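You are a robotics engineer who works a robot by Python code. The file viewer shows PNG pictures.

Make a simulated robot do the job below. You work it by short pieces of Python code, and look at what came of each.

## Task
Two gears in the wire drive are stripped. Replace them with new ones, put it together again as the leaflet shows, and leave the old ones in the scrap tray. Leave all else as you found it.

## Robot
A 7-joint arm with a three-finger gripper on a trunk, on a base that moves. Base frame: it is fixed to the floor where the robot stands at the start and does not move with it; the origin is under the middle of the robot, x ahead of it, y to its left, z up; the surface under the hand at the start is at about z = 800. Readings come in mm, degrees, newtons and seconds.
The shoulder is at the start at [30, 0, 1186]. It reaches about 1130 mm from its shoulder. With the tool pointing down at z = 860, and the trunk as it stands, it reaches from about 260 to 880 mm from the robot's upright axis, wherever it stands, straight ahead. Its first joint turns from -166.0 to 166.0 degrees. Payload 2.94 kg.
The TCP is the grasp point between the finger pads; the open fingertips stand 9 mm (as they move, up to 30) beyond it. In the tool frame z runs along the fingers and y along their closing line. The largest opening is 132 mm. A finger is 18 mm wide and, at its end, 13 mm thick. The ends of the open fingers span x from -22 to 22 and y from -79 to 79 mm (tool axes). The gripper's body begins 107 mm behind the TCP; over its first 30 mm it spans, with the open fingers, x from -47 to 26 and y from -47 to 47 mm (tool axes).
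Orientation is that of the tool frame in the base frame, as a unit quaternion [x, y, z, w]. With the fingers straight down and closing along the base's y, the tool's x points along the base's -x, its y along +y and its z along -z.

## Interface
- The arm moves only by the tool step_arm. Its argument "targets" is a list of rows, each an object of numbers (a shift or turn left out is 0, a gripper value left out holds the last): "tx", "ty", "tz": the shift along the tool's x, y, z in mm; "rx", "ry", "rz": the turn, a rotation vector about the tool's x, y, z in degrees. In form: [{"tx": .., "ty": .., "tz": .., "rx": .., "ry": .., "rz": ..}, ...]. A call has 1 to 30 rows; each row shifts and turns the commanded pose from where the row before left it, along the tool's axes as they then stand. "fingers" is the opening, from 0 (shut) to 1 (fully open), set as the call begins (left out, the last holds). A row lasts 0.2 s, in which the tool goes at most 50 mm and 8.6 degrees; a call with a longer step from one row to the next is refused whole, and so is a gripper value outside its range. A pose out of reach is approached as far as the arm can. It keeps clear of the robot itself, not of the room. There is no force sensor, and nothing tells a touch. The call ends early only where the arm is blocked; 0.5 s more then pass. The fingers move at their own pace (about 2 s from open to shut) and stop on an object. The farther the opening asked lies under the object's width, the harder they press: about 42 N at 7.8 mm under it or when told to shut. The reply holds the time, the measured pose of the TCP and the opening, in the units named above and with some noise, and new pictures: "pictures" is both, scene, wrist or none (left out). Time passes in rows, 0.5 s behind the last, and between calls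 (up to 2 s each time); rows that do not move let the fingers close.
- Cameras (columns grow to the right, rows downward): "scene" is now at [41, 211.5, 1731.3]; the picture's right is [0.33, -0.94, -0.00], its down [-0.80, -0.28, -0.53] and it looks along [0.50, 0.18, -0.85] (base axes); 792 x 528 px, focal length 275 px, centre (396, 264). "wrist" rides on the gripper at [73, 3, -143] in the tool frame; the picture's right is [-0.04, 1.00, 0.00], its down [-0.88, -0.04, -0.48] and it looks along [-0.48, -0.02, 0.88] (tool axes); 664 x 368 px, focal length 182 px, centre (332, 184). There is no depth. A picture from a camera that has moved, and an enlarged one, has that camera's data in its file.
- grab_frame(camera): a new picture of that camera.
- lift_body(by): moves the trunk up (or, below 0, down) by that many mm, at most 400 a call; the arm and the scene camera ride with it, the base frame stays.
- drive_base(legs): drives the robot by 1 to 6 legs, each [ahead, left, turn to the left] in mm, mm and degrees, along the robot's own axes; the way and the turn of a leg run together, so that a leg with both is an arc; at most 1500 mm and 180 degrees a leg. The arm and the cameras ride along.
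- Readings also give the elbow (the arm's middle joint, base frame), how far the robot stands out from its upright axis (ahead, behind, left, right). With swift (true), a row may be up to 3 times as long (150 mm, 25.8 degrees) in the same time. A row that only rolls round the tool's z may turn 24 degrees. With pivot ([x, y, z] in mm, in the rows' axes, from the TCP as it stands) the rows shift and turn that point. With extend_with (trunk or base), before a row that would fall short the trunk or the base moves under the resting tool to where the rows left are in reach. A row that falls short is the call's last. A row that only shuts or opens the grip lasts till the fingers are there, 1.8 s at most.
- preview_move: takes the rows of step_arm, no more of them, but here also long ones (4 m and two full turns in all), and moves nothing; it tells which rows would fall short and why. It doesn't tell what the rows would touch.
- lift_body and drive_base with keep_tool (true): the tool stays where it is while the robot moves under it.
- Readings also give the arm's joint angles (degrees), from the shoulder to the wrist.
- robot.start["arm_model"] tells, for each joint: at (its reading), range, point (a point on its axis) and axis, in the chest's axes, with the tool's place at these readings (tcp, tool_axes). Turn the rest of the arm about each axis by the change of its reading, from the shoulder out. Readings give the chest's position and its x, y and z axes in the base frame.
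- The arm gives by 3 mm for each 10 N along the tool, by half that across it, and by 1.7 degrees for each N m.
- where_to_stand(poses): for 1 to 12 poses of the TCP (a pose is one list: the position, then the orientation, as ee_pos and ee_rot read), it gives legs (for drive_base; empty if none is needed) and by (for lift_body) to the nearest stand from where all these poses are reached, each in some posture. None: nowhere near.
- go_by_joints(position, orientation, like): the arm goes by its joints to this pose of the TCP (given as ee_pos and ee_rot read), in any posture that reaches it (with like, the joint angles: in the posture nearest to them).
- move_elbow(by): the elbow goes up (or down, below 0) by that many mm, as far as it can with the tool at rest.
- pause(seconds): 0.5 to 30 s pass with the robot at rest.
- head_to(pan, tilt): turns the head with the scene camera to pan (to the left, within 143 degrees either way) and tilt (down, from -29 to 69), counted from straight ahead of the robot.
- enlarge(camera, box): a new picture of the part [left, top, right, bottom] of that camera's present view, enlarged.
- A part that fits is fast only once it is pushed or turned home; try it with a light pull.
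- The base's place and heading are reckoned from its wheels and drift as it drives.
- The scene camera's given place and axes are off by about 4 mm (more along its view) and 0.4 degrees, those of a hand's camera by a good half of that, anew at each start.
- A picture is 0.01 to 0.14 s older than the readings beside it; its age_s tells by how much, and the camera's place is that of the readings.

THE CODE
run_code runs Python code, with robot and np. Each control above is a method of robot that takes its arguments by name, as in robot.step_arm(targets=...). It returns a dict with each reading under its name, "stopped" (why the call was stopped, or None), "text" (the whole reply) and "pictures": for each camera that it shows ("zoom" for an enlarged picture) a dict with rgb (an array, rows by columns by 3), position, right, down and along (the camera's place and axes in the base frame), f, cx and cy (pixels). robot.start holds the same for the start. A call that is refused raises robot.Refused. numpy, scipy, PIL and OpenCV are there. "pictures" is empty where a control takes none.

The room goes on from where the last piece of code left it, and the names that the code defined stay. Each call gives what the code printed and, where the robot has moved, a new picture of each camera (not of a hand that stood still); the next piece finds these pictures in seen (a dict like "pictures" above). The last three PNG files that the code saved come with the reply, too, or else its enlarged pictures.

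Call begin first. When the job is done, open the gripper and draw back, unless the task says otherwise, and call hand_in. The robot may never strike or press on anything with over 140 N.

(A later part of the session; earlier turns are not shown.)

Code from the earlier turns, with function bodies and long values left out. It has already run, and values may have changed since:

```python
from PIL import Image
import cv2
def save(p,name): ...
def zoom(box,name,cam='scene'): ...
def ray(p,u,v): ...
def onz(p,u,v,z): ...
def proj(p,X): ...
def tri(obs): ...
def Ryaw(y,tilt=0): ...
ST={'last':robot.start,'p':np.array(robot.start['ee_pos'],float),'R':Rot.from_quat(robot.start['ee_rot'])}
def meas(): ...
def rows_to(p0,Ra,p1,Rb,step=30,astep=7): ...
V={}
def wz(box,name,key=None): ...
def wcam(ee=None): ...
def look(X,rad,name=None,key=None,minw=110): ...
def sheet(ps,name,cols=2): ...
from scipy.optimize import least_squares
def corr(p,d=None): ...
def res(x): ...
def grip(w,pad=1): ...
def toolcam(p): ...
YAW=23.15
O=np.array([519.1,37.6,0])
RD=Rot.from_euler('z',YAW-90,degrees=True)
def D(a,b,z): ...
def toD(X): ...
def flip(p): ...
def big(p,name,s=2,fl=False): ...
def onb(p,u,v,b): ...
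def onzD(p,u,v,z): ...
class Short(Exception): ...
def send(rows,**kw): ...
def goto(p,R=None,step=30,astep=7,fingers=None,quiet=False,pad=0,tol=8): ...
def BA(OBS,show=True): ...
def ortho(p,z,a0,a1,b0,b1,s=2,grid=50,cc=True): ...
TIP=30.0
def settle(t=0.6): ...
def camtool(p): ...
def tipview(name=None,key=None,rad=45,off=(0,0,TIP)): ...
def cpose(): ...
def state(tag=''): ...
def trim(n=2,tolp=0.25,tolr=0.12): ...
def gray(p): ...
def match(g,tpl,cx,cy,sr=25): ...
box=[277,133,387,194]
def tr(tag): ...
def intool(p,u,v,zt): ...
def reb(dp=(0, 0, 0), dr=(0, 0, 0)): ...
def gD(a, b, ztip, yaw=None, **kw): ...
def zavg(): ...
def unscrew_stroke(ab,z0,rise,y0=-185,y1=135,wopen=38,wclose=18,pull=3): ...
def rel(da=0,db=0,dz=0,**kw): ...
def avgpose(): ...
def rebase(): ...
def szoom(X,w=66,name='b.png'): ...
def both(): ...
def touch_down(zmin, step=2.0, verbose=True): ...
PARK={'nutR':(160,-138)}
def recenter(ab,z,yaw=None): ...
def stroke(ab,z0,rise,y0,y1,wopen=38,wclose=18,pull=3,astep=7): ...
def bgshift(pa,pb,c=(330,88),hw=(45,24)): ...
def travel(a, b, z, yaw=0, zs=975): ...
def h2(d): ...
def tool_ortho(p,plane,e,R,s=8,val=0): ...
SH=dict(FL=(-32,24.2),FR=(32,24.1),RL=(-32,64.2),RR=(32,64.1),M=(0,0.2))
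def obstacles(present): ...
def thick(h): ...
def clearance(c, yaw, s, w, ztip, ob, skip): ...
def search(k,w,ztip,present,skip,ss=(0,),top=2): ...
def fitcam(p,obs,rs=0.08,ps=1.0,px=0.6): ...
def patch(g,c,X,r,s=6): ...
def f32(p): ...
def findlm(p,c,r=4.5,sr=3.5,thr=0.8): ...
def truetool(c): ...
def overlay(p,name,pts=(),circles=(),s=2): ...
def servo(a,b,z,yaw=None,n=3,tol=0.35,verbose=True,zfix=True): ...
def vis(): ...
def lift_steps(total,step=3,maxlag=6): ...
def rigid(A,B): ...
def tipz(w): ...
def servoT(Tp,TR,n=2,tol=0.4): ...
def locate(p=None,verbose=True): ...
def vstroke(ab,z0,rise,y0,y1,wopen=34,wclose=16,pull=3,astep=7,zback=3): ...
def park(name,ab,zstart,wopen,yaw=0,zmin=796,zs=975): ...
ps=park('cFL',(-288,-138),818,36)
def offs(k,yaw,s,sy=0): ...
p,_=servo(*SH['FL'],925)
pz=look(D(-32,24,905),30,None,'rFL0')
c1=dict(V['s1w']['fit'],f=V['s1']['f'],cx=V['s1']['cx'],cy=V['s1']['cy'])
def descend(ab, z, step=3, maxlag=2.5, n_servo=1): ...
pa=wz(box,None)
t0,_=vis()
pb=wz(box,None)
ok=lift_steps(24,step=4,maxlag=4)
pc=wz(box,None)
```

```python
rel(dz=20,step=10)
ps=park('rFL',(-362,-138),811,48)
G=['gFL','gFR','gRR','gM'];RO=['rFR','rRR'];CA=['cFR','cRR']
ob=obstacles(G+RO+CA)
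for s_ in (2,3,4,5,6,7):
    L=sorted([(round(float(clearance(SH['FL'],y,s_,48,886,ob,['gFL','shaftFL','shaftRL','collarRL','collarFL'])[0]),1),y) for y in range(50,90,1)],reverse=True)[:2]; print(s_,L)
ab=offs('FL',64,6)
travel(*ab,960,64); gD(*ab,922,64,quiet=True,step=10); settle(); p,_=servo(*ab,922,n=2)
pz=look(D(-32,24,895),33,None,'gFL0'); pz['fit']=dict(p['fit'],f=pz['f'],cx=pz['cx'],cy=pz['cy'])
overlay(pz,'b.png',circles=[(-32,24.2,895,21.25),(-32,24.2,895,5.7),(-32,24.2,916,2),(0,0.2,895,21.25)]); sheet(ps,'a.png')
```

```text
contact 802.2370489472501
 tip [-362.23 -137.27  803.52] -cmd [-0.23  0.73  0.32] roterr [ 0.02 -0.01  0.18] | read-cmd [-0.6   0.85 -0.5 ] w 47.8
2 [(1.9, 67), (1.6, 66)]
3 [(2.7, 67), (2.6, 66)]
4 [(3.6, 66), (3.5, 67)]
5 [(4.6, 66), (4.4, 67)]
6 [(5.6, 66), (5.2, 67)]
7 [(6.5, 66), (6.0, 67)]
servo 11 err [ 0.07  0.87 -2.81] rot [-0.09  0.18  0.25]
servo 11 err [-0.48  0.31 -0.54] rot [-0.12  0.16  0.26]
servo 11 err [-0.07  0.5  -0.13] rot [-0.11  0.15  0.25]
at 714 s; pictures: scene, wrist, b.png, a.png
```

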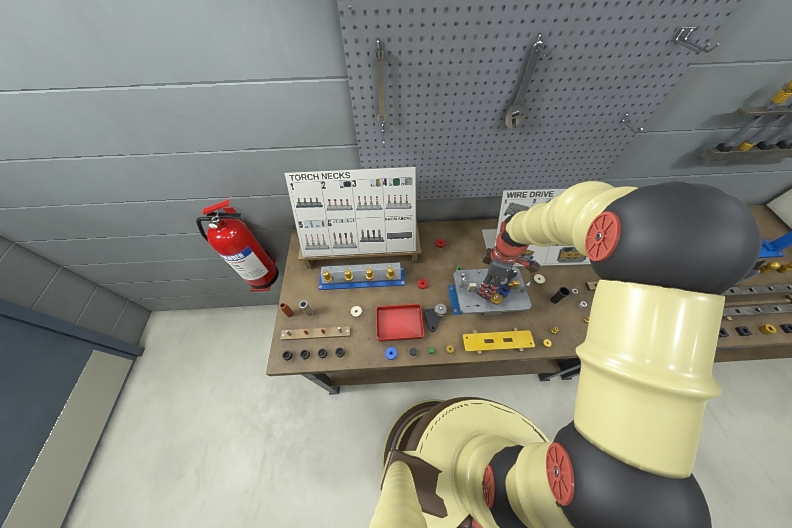

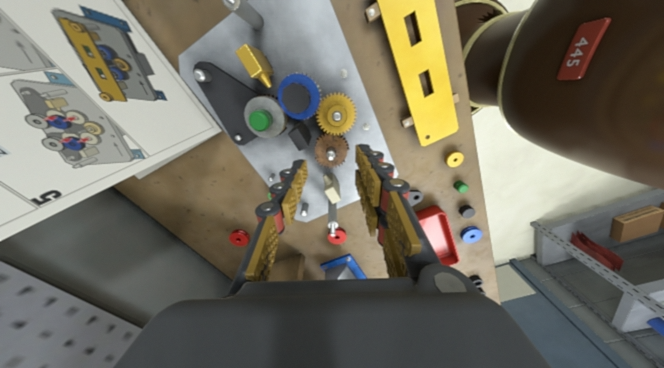

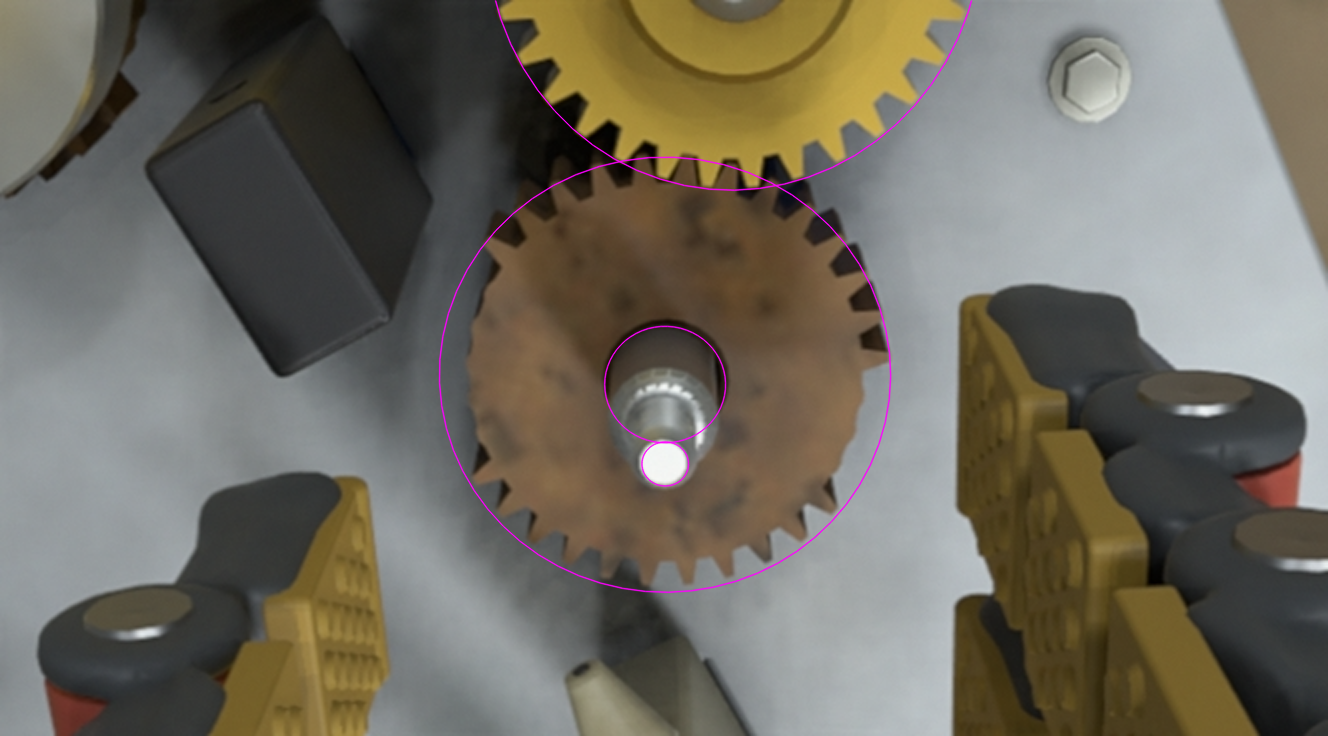

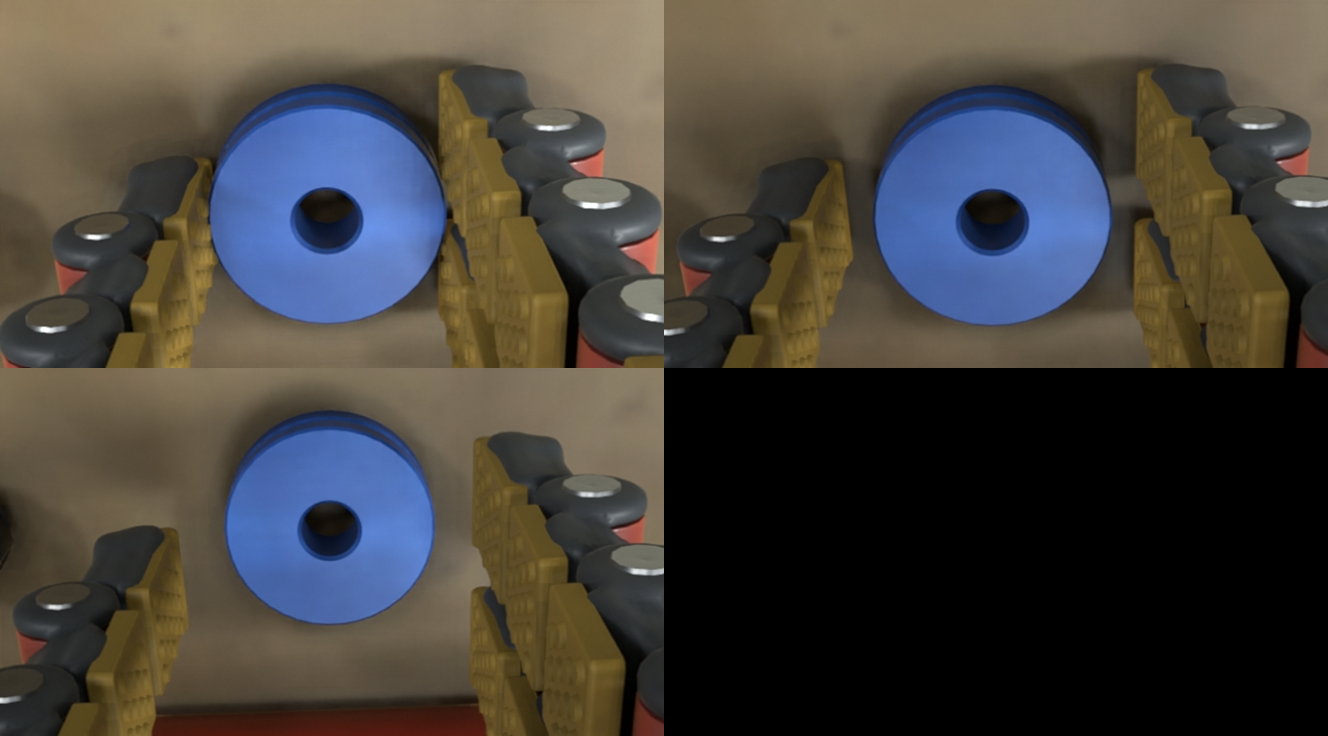

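```python
ab=offs('FL',66,5)
gD(*ab,920,66,quiet=True); servo(*ab,920,n=1)
ok=descend(ab,886.0,step=6); assert ok
pa=wz(box,None)
print(grip(33)); settle(); t0,_=vis(); pb=wz(box,None); print(t0)
ok=lift_steps(36,step=4,maxlag=4.5); pc=wz(box,None)
sheet([pa,pb,pc],'a.png')
```

```text
servo 12 err [-0.41  0.08  0.41] rot [-0.31  0.23 -0.09]
servo 10 err [0.19 0.54 0.77] rot [-0.27  0.22  0.22]
  down 914.0 err [0.2 1.1 0.6] 9
  down 908.0 err [0.2 0.3 0.5] 9
  down 902.0 err [ 0.3 -1.   0.6] 10
  down 896.0 err [-0.8  0.2  1.3] 10
  down 890.0 err [-0.1 -0.1  0.5] 9
  down 886.0 err [0.1 0.2 0.4] 8
38.6
[-36.9  26.6 887.6]
up 4 [-36.7  26.7 890.4] lag 1.2 9
up 8 [-36.6  26.5 894.7] lag 0.9 8
up 12 [-36.2  26.7 898.1] lag 1.5 9
up 16 [-36.2  26.9 900.9] lag 2.7 9
up 20 [-36.2  26.8 906.3] lag 1.3 9
up 24 [-35.2  25.4 911. ] lag 0.6 9
up 28 [-36.3  26.8 914.9] lag 0.7 9
up 32 [-36.5  26.3 918.9] lag 0.7 10
up 36 [-35.5  25.9 922.4] lag 1.2 11
at 728 s; pictures: scene, wrist, a.png
```

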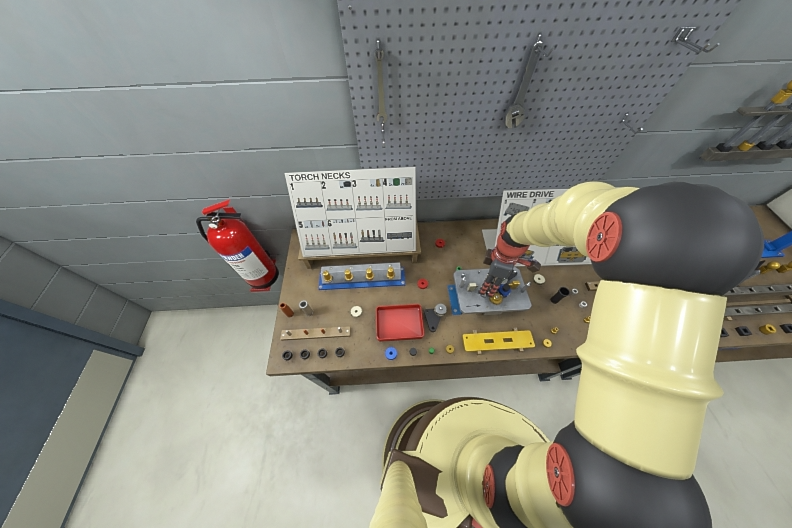

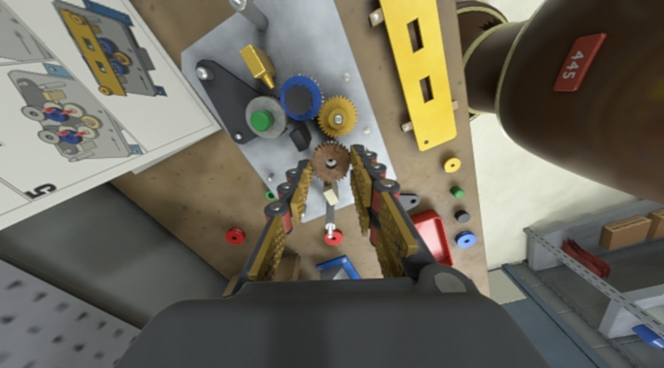

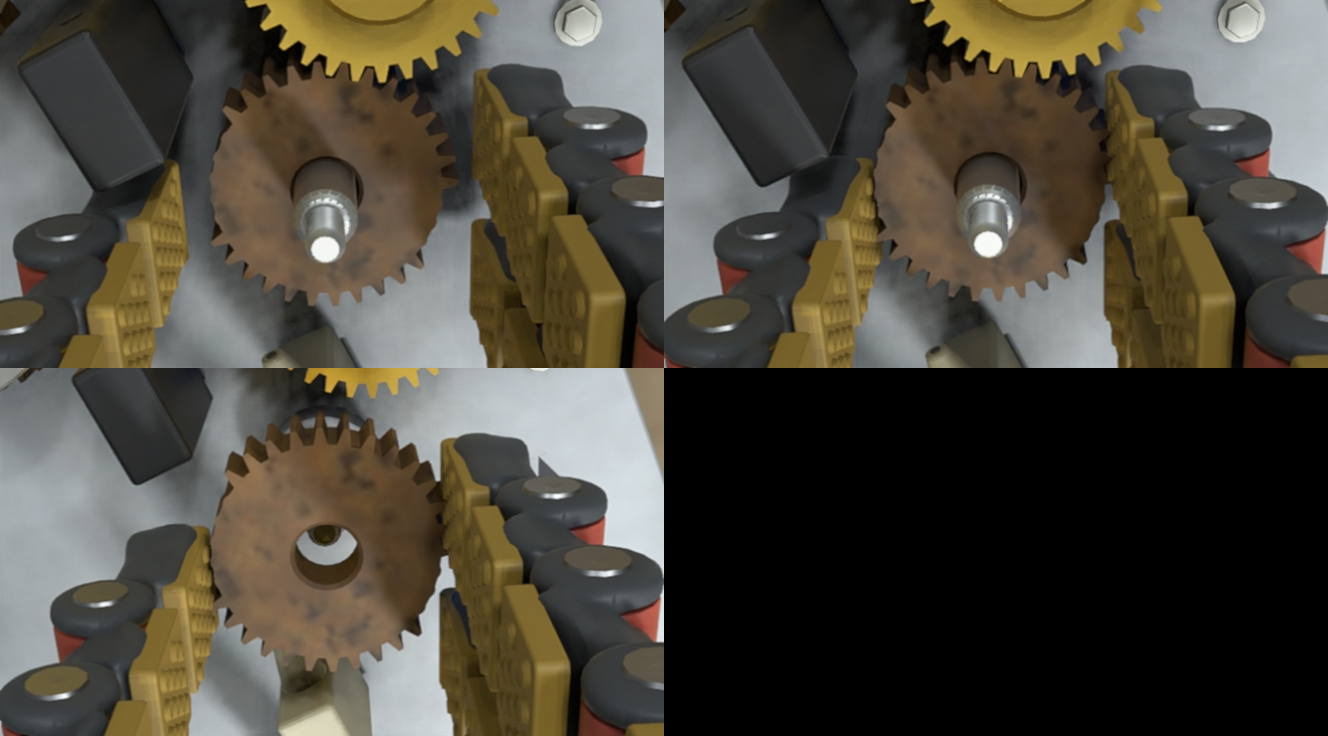

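```python
rel(dz=25,step=10)
travel(-305,-37,860,90); state()
p=wz([182,40,482,226],None); big(p,'a.png'); q=szoom(D(-330,-37,820),60)
```

```text
tip [-306.23  -38.44  860.68] -cmd [-1.23 -1.44  0.68] roterr [-0.1   0.06  0.01] | read-cmd [-1.38 -3.13  0.9 ] w 38.6
at 737 s; pictures: scene, wrist, a.png, b.png
```

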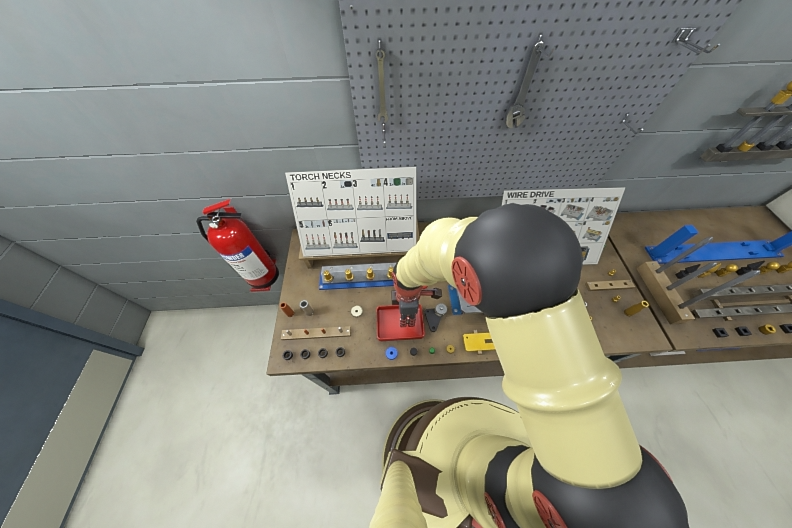

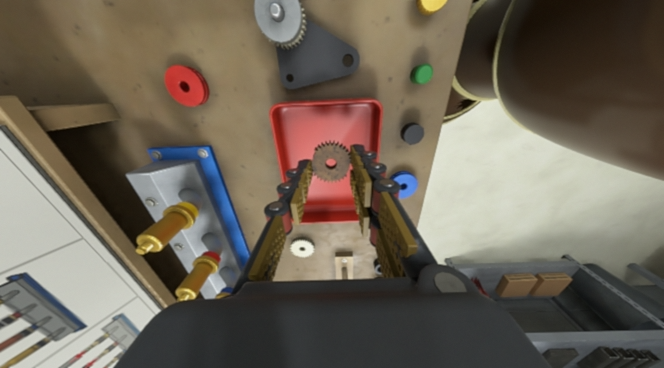

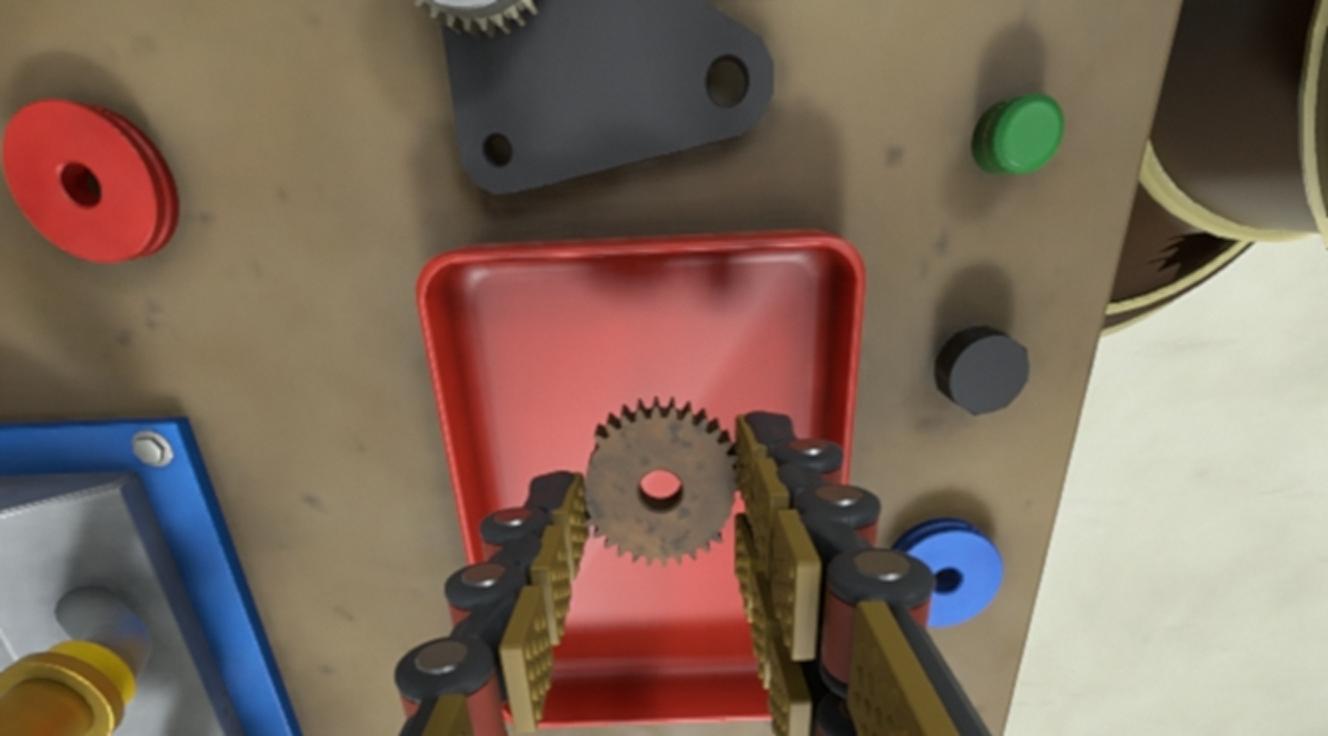

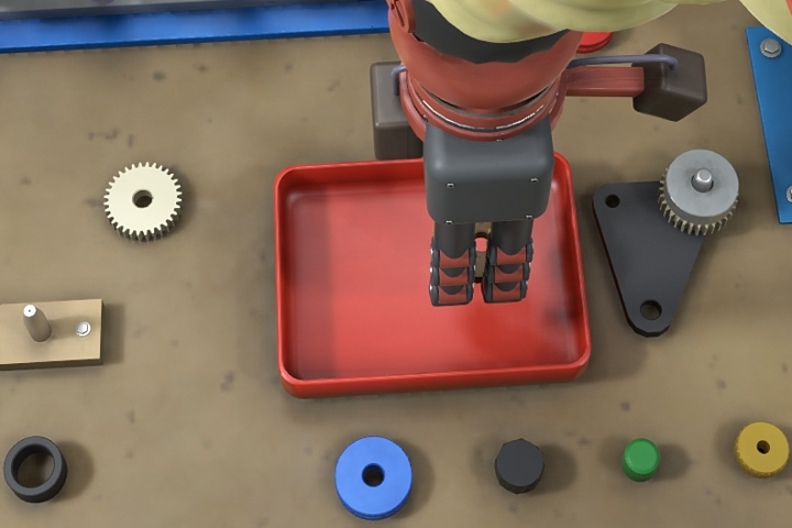

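```python
gD(-305,-37,814,90,quiet=True,step=12); z=touch_down(798,verbose=False); print(z); assert z is not None
rel(dz=2.2); grip(50); settle(); pa=wz(box,None)
rel(dz=30,step=10); settle(); pb=wz(box,None)
rebase(); gD(-305,-37,890,90,quiet=True); grip(54)
gD(-477,17,890,0,quiet=True); rebase(); gD(-477,17,835,0,quiet=True,step=15); settle(); state()
pg=wz(box,None,'ng1'); sheet([pa,pb],'a.png')
Image.fromarray(ortho(pg,811,-510,-445,-15,50,12,5)).save('b.png')
```

```text
807.2612273613078
 tip [-476.59   18.18  835.73] -cmd [0.41 1.18 0.73] roterr [0.18 0.1  0.07] | read-cmd [0.26 1.01 0.3 ] w 53.4
at 750 s; pictures: scene, wrist, a.png, b.png
```

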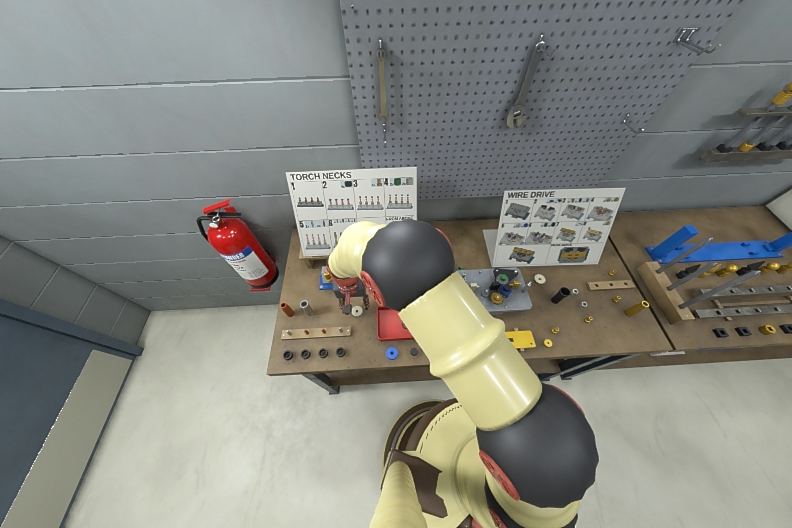

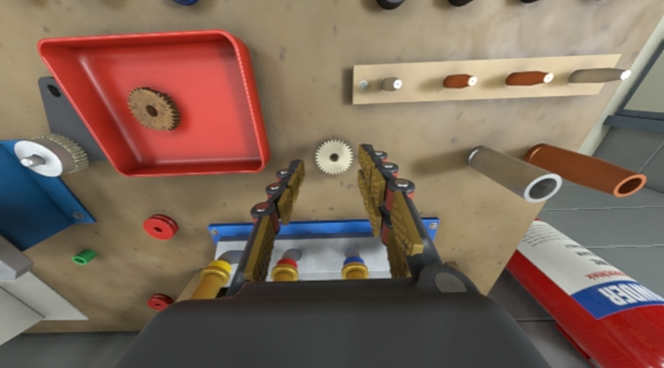

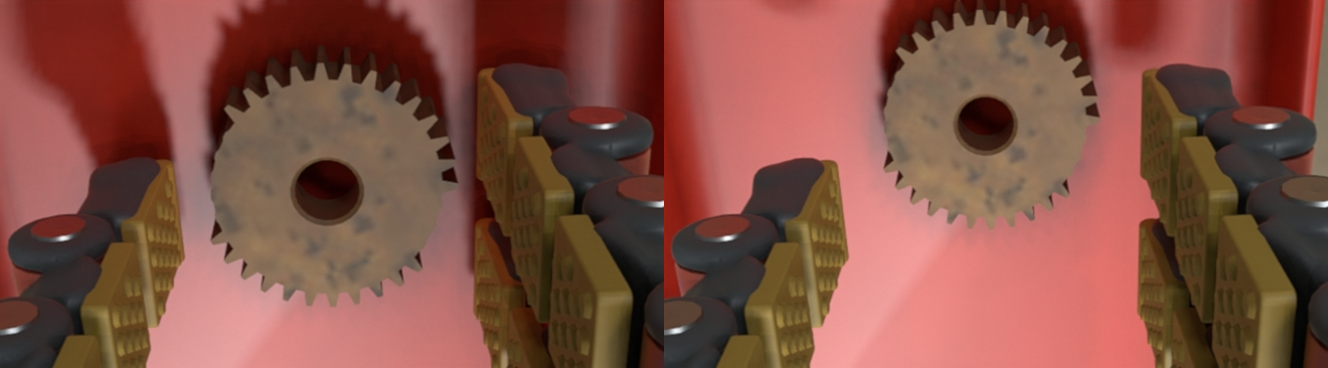

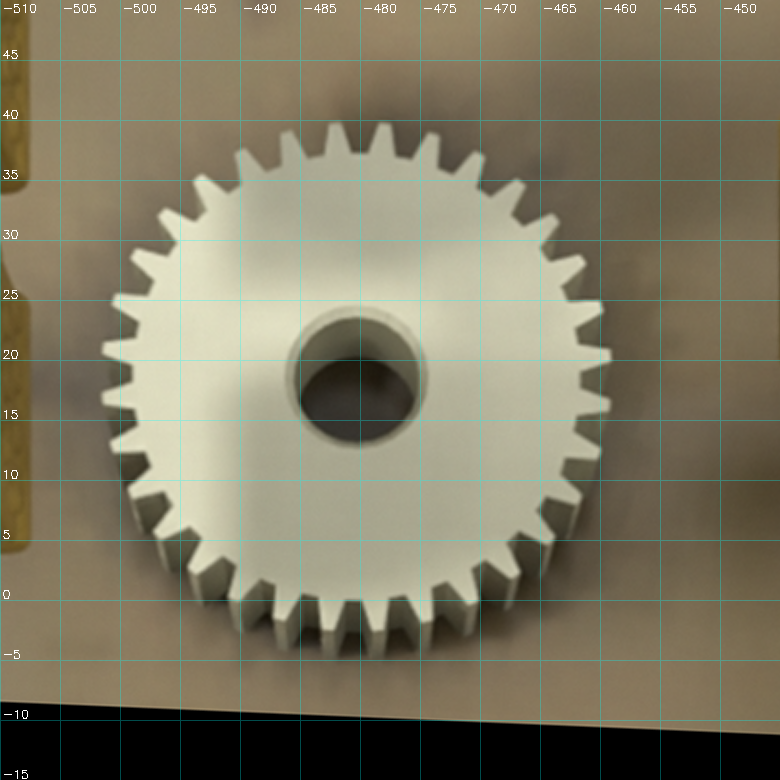

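```python
PIT=11.25
def wrapp(x): return (x+PIT/2)%PIT-PIT/2
def polar(p,c,ab,z,rs,th):
    rr,tt=np.meshgrid(rs,np.radians(th),indexing='ij')
    X=O+RD.apply(np.stack([ab[0]+(rr*np.cos(tt)).ravel(),ab[1]+(rr*np.sin(tt)).ravel(),np.full(rr.size,z)],1))
    uv=proj(c,X).astype('float32').reshape(*rr.shape,2)
    return cv2.remap(f32(p),uv[...,0],uv[...,1],cv2.INTER_LINEAR,borderValue=(np.nan,)*3)
def phase(p,c,ab,z,arcs):
    out=[]
    for a0,a1 in arcs:
        n=int(round((a1-a0)/PIT)); th=a0+np.arange(0,n*PIT,0.25)
        body=np.nanmean(polar(p,c,ab,z,np.arange(16.5,17.6,0.5),th),0); teeth=polar(p,c,ab,z,np.arange(19.2,20.5,0.25),th)
        m=-np.nanmean(np.minimum(np.linalg.norm(teeth-body,axis=2),60),0); m=np.nan_to_num(m-np.nanmean(m))
        h=(m*np.exp(1j*np.radians(th)*32)).mean(); out.append((round(float(np.degrees(np.angle(h))/32),2),round(float(abs(h)),1)))
    return out
Q=[(0,90),(90,180),(180,270),(270,360)]
print('new',phase(pg,corr(pg),(-480.25,18.6),811,Q))
pz=V['gFL0']; print('brass (before)',phase(pz,pz['fit'],(0,0.2),895,[(100,145),(145,190)]),'old FL',phase(pz,pz['fit'],(-32,24.2),894.5,[(-80,-35),(-35,10)]))
gD(-477,17,960,0,quiet=True); gD(-10,40,960,0,quiet=True); rebase(); gD(-10,50,940,0,quiet=True); settle()
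p,e,R=locate(); pb_=look(D(-10,15,895),42,None,'brass1'); pb_['fit']=dict(p['fit'],f=pb_['f'],cx=pb_['cx'],cy=pb_['cy'])
print('brass',phase(pb_,pb_['fit'],(0,0.2),895,[(56,101),(101,146),(146,191),(191,236),(236,281),(281,326),(326,371)]))
Image.fromarray(ortho(pb_|pb_['fit'],895,-60,40,-28,55,11,5,cc=False)).save('a.png')
```

```text
new [(5.05, 15.0), (4.92, 15.3), (4.67, 11.5), (4.81, 12.3)]
brass (before) [(-0.5, 12.6), (-0.38, 12.5)] old FL [(0.25, 12.7), (-0.32, 13.0)]
locate 14 / 15 rms 0.83 tip [ -8.82  50.04 939.26] -cmd [ 1.18  0.04 -0.74] rot [ 0.09 -0.07  0.16]
brass [(0.34, 13.9), (0.25, 13.9), (-0.46, 13.4), (-0.88, 15.0), (-1.12, 14.2), (-0.72, 13.7), (-0.26, 12.5)]
at 757 s; pictures: scene, wrist, a.png
```

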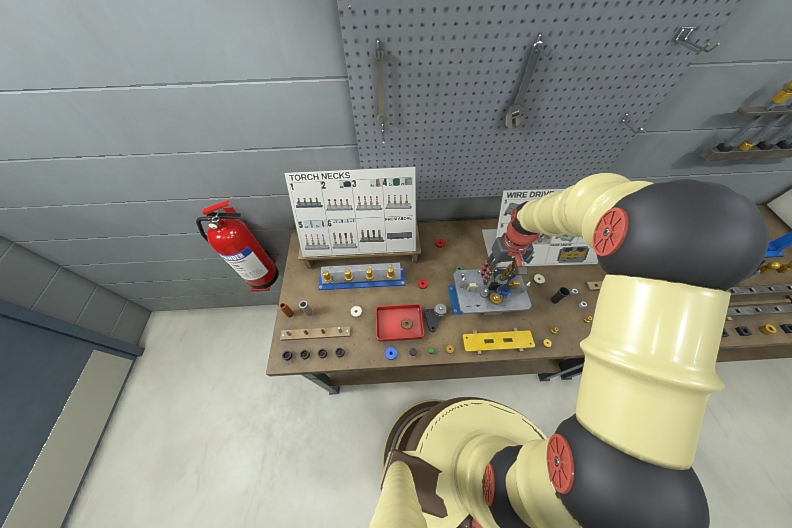

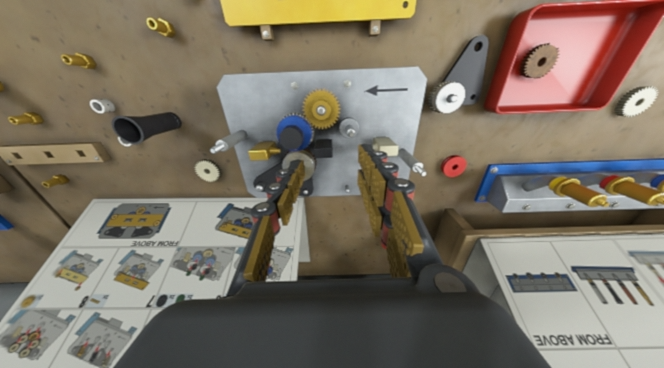

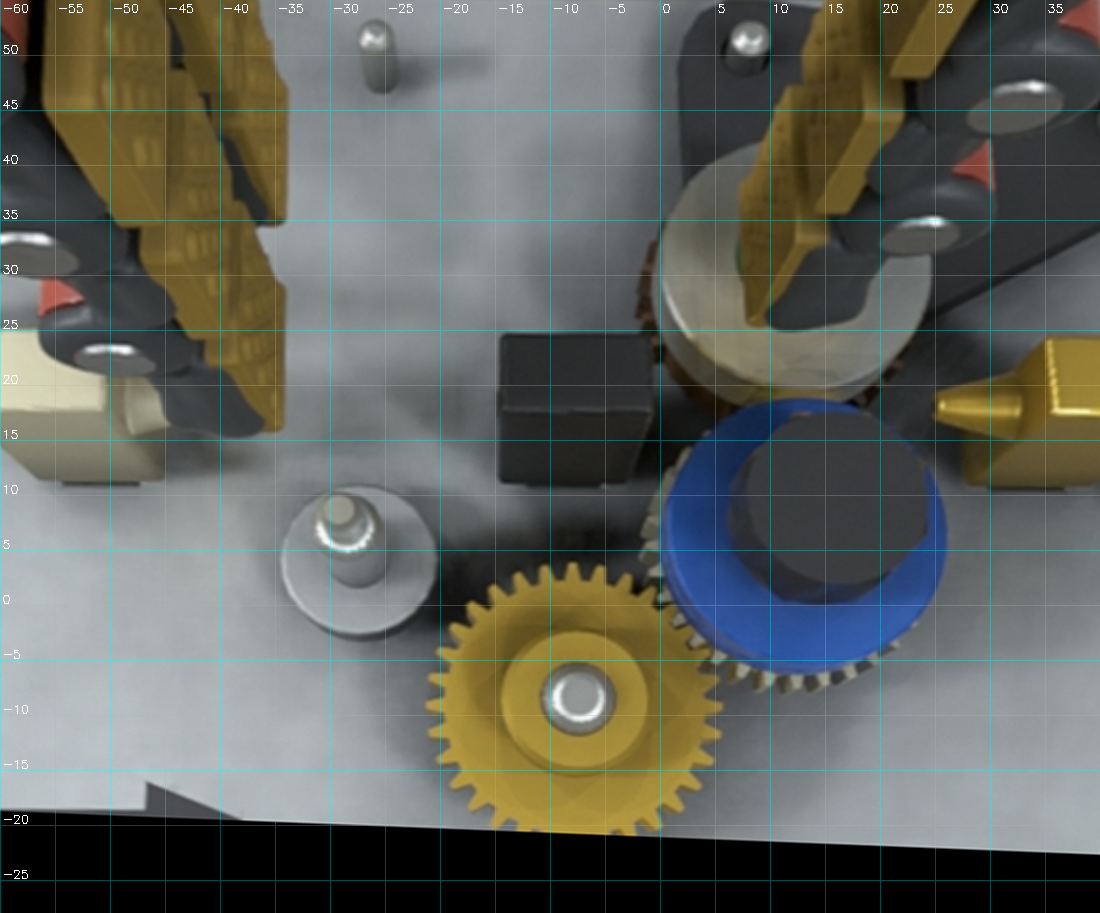

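```python
def camof(p,fit): 
    return dict(position=fit['position'],right=fit['right'],down=fit['down'],along=fit['along'],f=p['f'],cx=p['cx'],cy=p['cy'])
def tpatch(p,zt,r=30,s=10,c0=(0,0),grid=5):
    # picture laid flat on the tool plane z=zt; columns = tool y, rows = -tool x
    yy,xx=np.meshgrid(np.arange(-r*s,r*s+1)/s+c0[1],-np.arange(-r*s,r*s+1)/s+c0[0])
    uv=proj(toolcam(p),np.stack([xx.ravel(),yy.ravel(),np.full(xx.size,zt)],1)).astype('float32').reshape(*xx.shape,2)
    return cv2.remap(np.asarray(p['rgb']).astype('uint8'),uv[...,0],uv[...,1],cv2.INTER_CUBIC)
def circfit(p,zt,c0,r0,dr=1.2,arcs=((0,360),),iters=3,sign=0):
    # fit a circle (tool frame, plane zt) to the strongest edge near radius r0
    c=np.array(c0,float); g=f32(p); tc=toolcam(p); r=r0
    th=np.radians(np.concatenate([np.arange(a,b,3) for a,b in arcs]))
    for it in range(iters):
        rs=r+np.arange(-dr,dr+1e-6,0.05); rr,tt=np.meshgrid(rs,th)
        X=np.stack([c[0]+(rr*np.cos(tt)).ravel(),c[1]+(rr*np.sin(tt)).ravel(),np.full(rr.size,zt)],1)
        uv=proj(tc,X).astype('float32').reshape(*rr.shape,2); v=cv2.remap(g,uv[...,0],uv[...,1],cv2.INTER_LINEAR)
        v=cv2.GaussianBlur(v,(9,1),2); d=np.gradient(v,axis=1); m=np.linalg.norm(d,axis=2) if sign==0 else sign*d.sum(2)
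        re=rs[m.argmax(1)]; pts=np.stack([c[0]+re*np.cos(th),c[1]+re*np.sin(th)],1)
        s=least_squares(lambda x:np.linalg.norm(pts-x[:2],axis=1)-x[2],[*c,r],loss='cauchy',f_scale=0.12); c,r=s.x[:2],s.x[2]; dr=max(dr*0.6,0.5)
    return c,r,float(np.median(abs(s.fun)))
def showc(p,zt,circs,r=28,s=10,c0=(0,0)):
    im=tpatch(p,zt,r,s,c0)
    for c,rad in circs: cv2.circle(im,(int(round((c[1]-c0[1]+r)*s*16)),int(round((r-(c[0]-c0[0]))*s*16))),int(rad*s*16),(255,0,255),1,cv2.LINE_AA,4)
    return im
def tool_xy(ab,yaw,s,sy=0):
    R=RD.inv()*Ryaw(YAW+yaw); return tuple(np.array(ab)-s*R.apply([1,0,0])[:2]-sy*R.apply([0,1,0])[:2])
NG1=(-480.25,18.6); ab=tool_xy(NG1,3.76,6)
travel(*ab,815,3.76); state()
gD(*ab,805,quiet=True,step=5); z=touch_down(796,step=1.5); print(z); assert z is not None
rel(dz=(z+1.0)-(ST['p'][2]-TIP)); settle(); state()
pa=wz(box,None); c,r,q=circfit(pa,20.6,(6,0),6.0,2.5); print(c,r,q)
Image.fromarray(showc(pa,20.6,[(c,r),(c,21.25)])).save('a.png')
```

```text
tip [-479.91   24.33  813.1 ] -cmd [ 0.73 -0.26 -1.9 ] roterr [0.15 0.19 0.11] | read-cmd [ 0.45  0.05 -0.6 ] w 53.4
cmd 803.5 cam 802.1 read 801.0  d 1.76 3.20
cmd 802.0 cam 800.5 read 798.9  d 2.01 2.85
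cmd 800.5 cam 799.6 read 799.6  d 1.41 0.71
cmd 799.0 cam 799.4 read 799.5  d 0.20 0.22
799.4708656075795
 tip [-480.09   24.03  799.5 ] -cmd [ 0.56 -0.56 -0.98] roterr [0.07 0.21 0.1 ] | read-cmd [ 1.07 -0.54 -0.87] w 53.4
[5.3 0.3] 5.48893643457039 0.0961442335708882
at 768 s; pictures: scene, wrist, a.png
```

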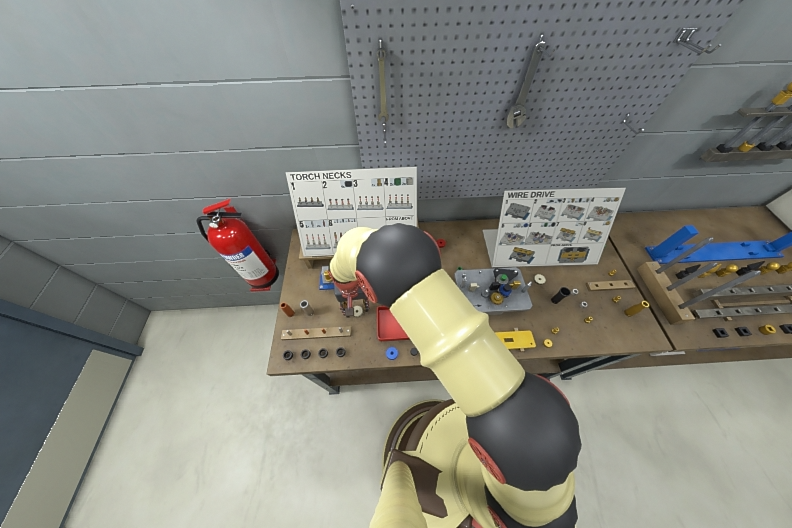

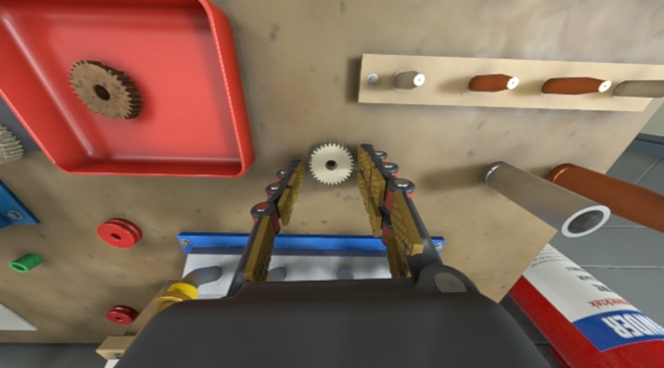

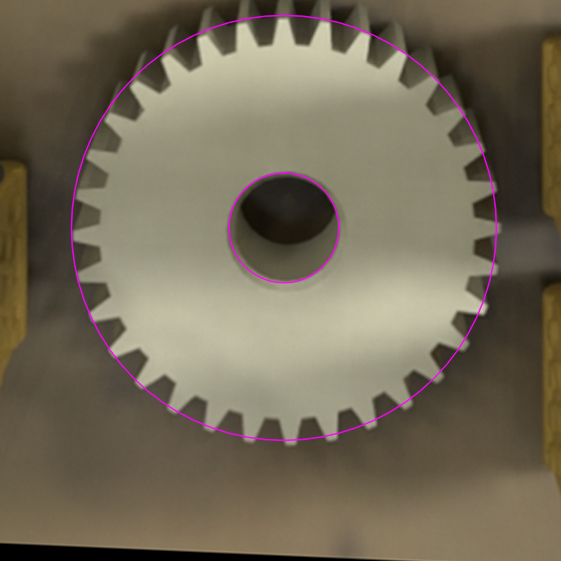

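```python
rel(dz=1.0,db=0.8); settle(); state()
print(grip(44)); print(grip(32)); settle(); pa=wz(box,None)
rel(dz=6,step=3); rel(dz=30,step=10); settle(); pb=wz(box,None); V['ng1held']=pb
def gearfit(p,zt,c0):
    # centre and tooth phase (tool frame) from the teeth's top faces
    g=f32(p); tc=toolcam(p)
    def samp(c,rs,th):
        rr,tt=np.meshgrid(rs,np.radians(th),indexing='ij')
        uv=proj(tc,np.stack([c[0]+(rr*np.cos(tt)).ravel(),c[1]+(rr*np.sin(tt)).ravel(),np.full(rr.size,zt)],1)).astype('float32').reshape(*rr.shape,2)
        return cv2.remap(g,uv[...,0],uv[...,1],cv2.INTER_LINEAR)
    c=np.array(c0,float)
    for it in range(3):
        A=[];ph=[]
        for a0 in np.arange(-180,180,22.5):
            th=a0+np.arange(0,22.5,0.25)
            body=samp(c,np.arange(16.5,17.6,0.5),th).mean(0); teeth=samp(c,np.arange(19.2,20.3,0.25),th)
            m=-np.minimum(np.linalg.norm(teeth-body,axis=2),60).mean(0); m-=m.mean()
            h=(m*np.exp(1j*np.radians(th)*32)).mean()
            if abs(h)>5: A.append(a0+11.25); ph.append(h)
        A=np.radians(A); ph=np.array(ph); p0=np.angle(ph.sum()); d=np.degrees(np.angle(ph*np.exp(-1j*p0)))/32
        M=np.stack([np.ones_like(A),-np.sin(A),np.cos(A)],1)
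        x=least_squares(lambda x:M@x-d,np.zeros(3),loss='cauchy',f_scale=0.3).x
        c=c+np.radians(x[1:])*19.7
    return c,float(np.degrees(p0)/32+x[0]),len(A),float(np.median(abs(M@x-d)))
for p_ in (pa,pb): print(gearfit(p_,20.8,(5.8,0)))
c,ph,_,_=gearfit(pb,20.8,(5.8,0))
sheet([showc(pa,20.8,[(c,6),(c,21.25)],c0=(4,0)),showc(pb,20.8,[(c,6),(c,21.25)],c0=(4,0))],'a.png')
```

```text
tip [-480.48   24.71  800.58] -cmd [ 0.17 -0.68 -0.89] roterr [0.13 0.32 0.24] | read-cmd [ 0.26 -0.67 -2.07] w 53.4
43.9
38.4
(array([6.2, 0.2]), -1.176976396267211, 15, 0.06864668929895287)
(array([6.2, 0.2]), -1.1086202585314495, 15, 0.07050242474240775)
at 775 s; pictures: scene, wrist, a.png
```

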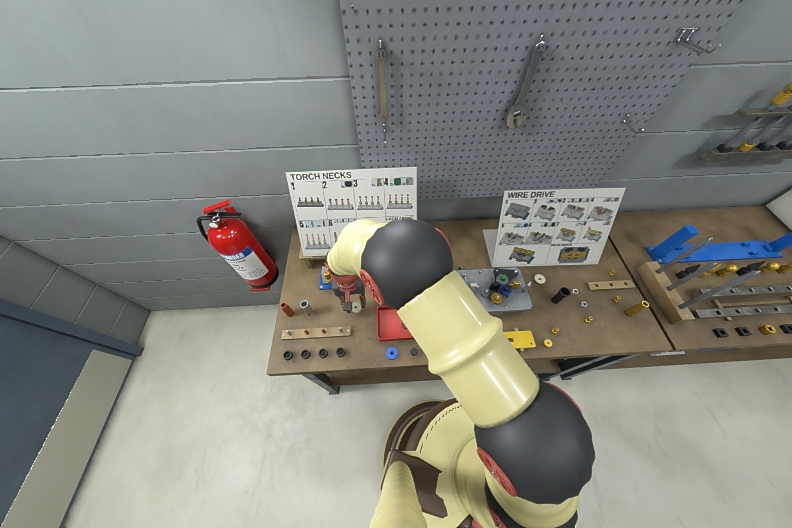

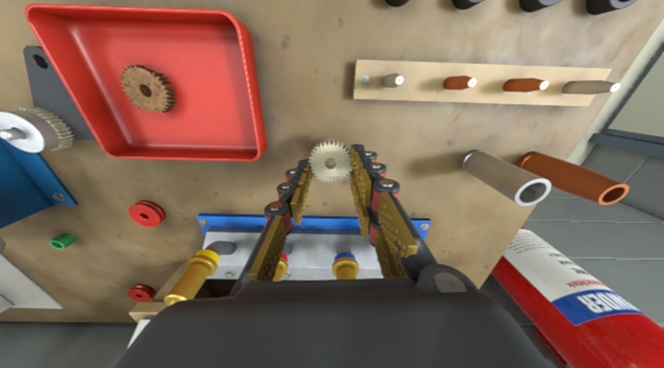

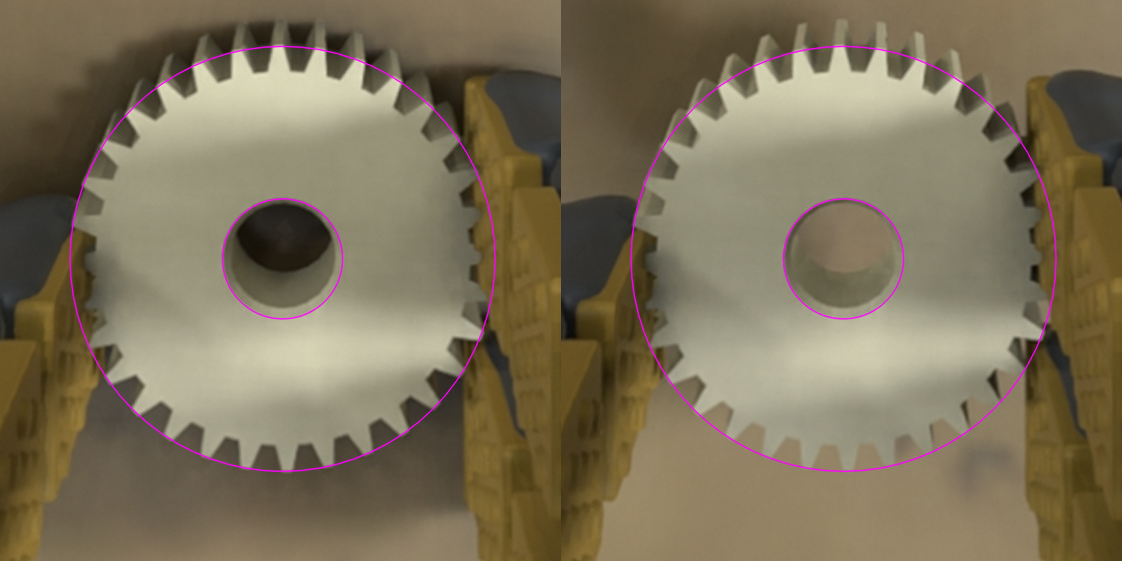

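```python
ab=tool_xy(SH['FL'],66,6.2,0.2)
travel(*ab,940,66); servo(*ab,940,n=1); gD(*ab,920,quiet=True,step=6); settle(); p,t=servo(*ab,920,n=3,tol=0.3)
pa=wz(box,None); print(gearfit(pa,20.8,(6.2,0.2)))
pa['fit']=camof(pa,p['fit']); overlay(pa,'a.png',circles=[(*SH['FL'],916,2),(*SH['FL'],t[2]+9.2,6),(*SH['FL'],t[2]-0.8,5.4)]);
```

```text
servo 9 err [ 1.23  1.2  -0.12] rot [-0.13  0.16  0.21]
servo 10 err [-0.08 -1.05  0.42] rot [-0.15  0.14  0.19]
servo 10 err [ 0.62  0.23 -0.09] rot [-0.12  0.21  0.2 ]
servo 10 err [ 0.29 -0.5   0.59] rot [-0.14  0.12  0.19]
servo 11 err [-0.23 -0.2   0.82] rot [-0.14  0.15  0.24]
servo 12 err [0.23 0.1  0.1 ] rot [-0.15  0.13  0.22]
(array([6.1, 0.2]), -1.218701640176482, 14, 0.07651917715515243)
at 787 s; pictures: scene, wrist, a.png
```

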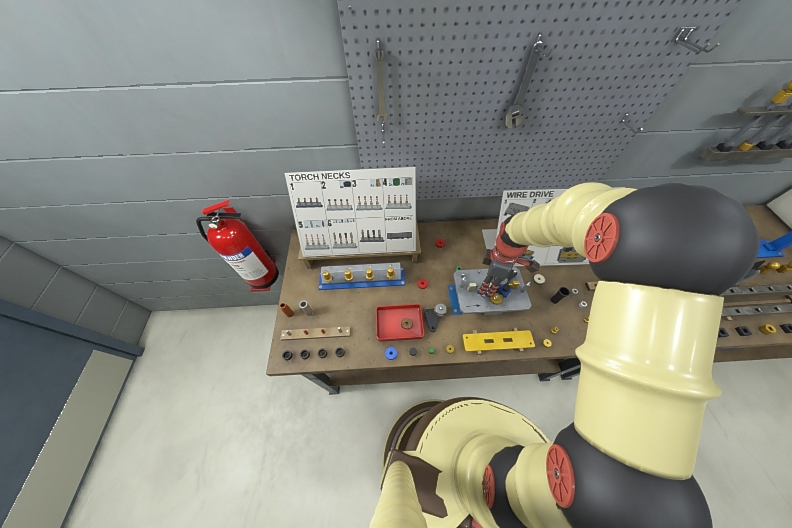

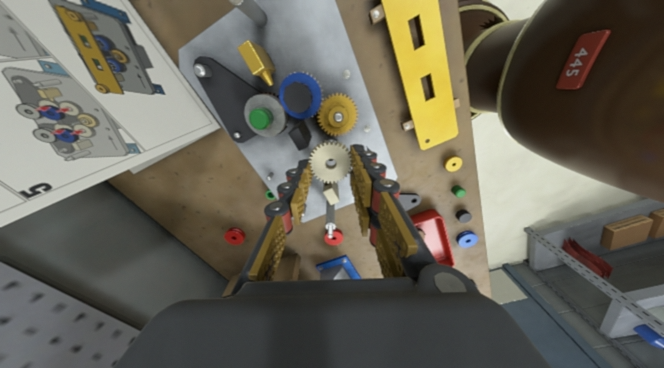

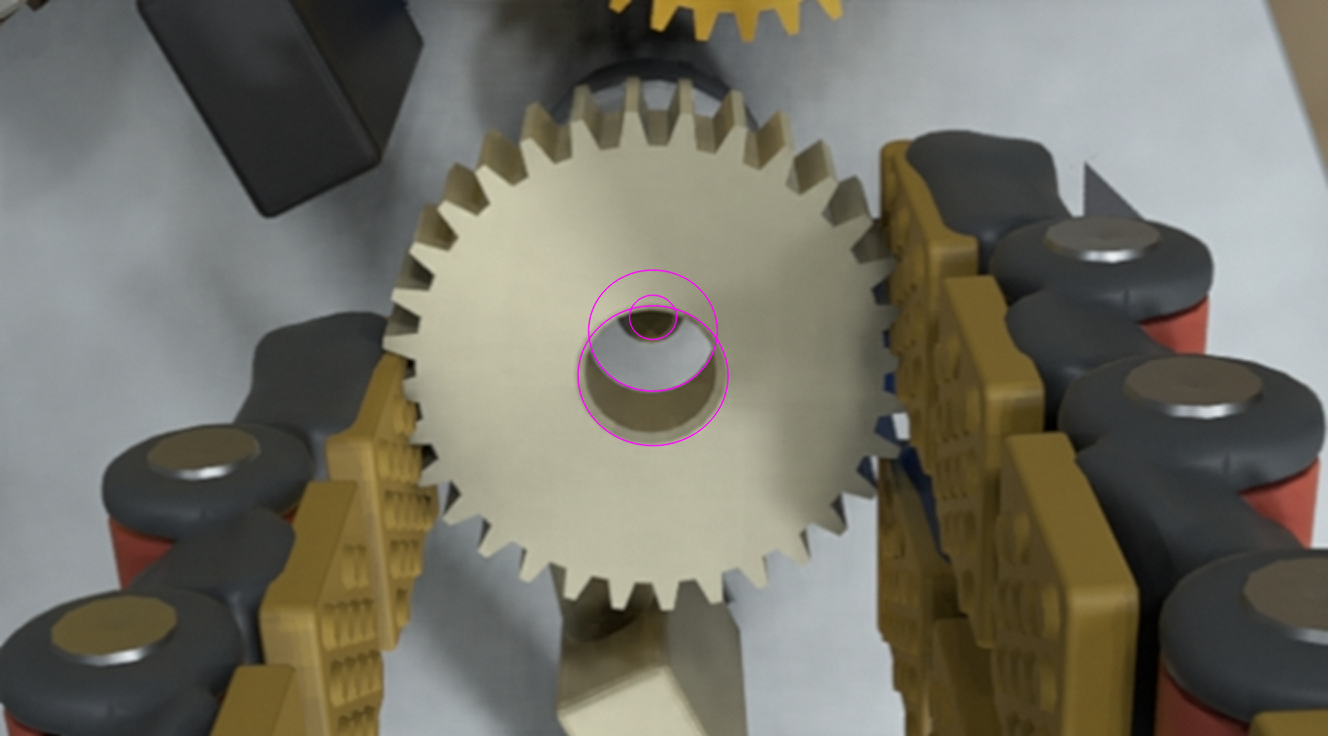

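```python
ok=descend(ab,909,step=5.5,maxlag=2.2); pa=wz(box,None)
if ok: ok=descend(ab,897,step=2.5,maxlag=2.5)
pb=wz(box,None)
if ok: ok=descend(ab,883.5,step=2.5,maxlag=3)
pc=wz(box,None); print(gearfit(pc,20.8,(6.2,0.2)))
sheet([pa,pb,pc],'a.png')
```

```text
down 914.5 err [-0.1 -0.5  0.7] 10
  down 909 err [ 0.1 -0.2  0.7] 9
  down 906.5 err [-0.3 -0.3 -0.1] 13
  down 904.0 err [-0.1 -0.   1.4] 9
  down 901.5 err [-0.4  0.2  0.5] 9
  down 899.0 err [-0.5  0.2  0.6] 9
  down 897 err [-0.4  0.2  0.4] 10
  down 894.5 err [-0.4  0.2  1.1] 10
  down 892.0 err [-0.5  0.1  1.3] 9
  down 889.5 err [-0.6  0.2  0.2] 9
  down 887.0 err [-0.7  0.2  1.3] 9
  down 884.5 err [-0.5  0.1  0.2] 8
  down 883.5 err [-0.4  0.1  0.9] 8
(array([6.1, 0.2]), -1.2260862344922536, 14, 0.08059919226062112)
at 795 s; pictures: scene, wrist, a.png
```

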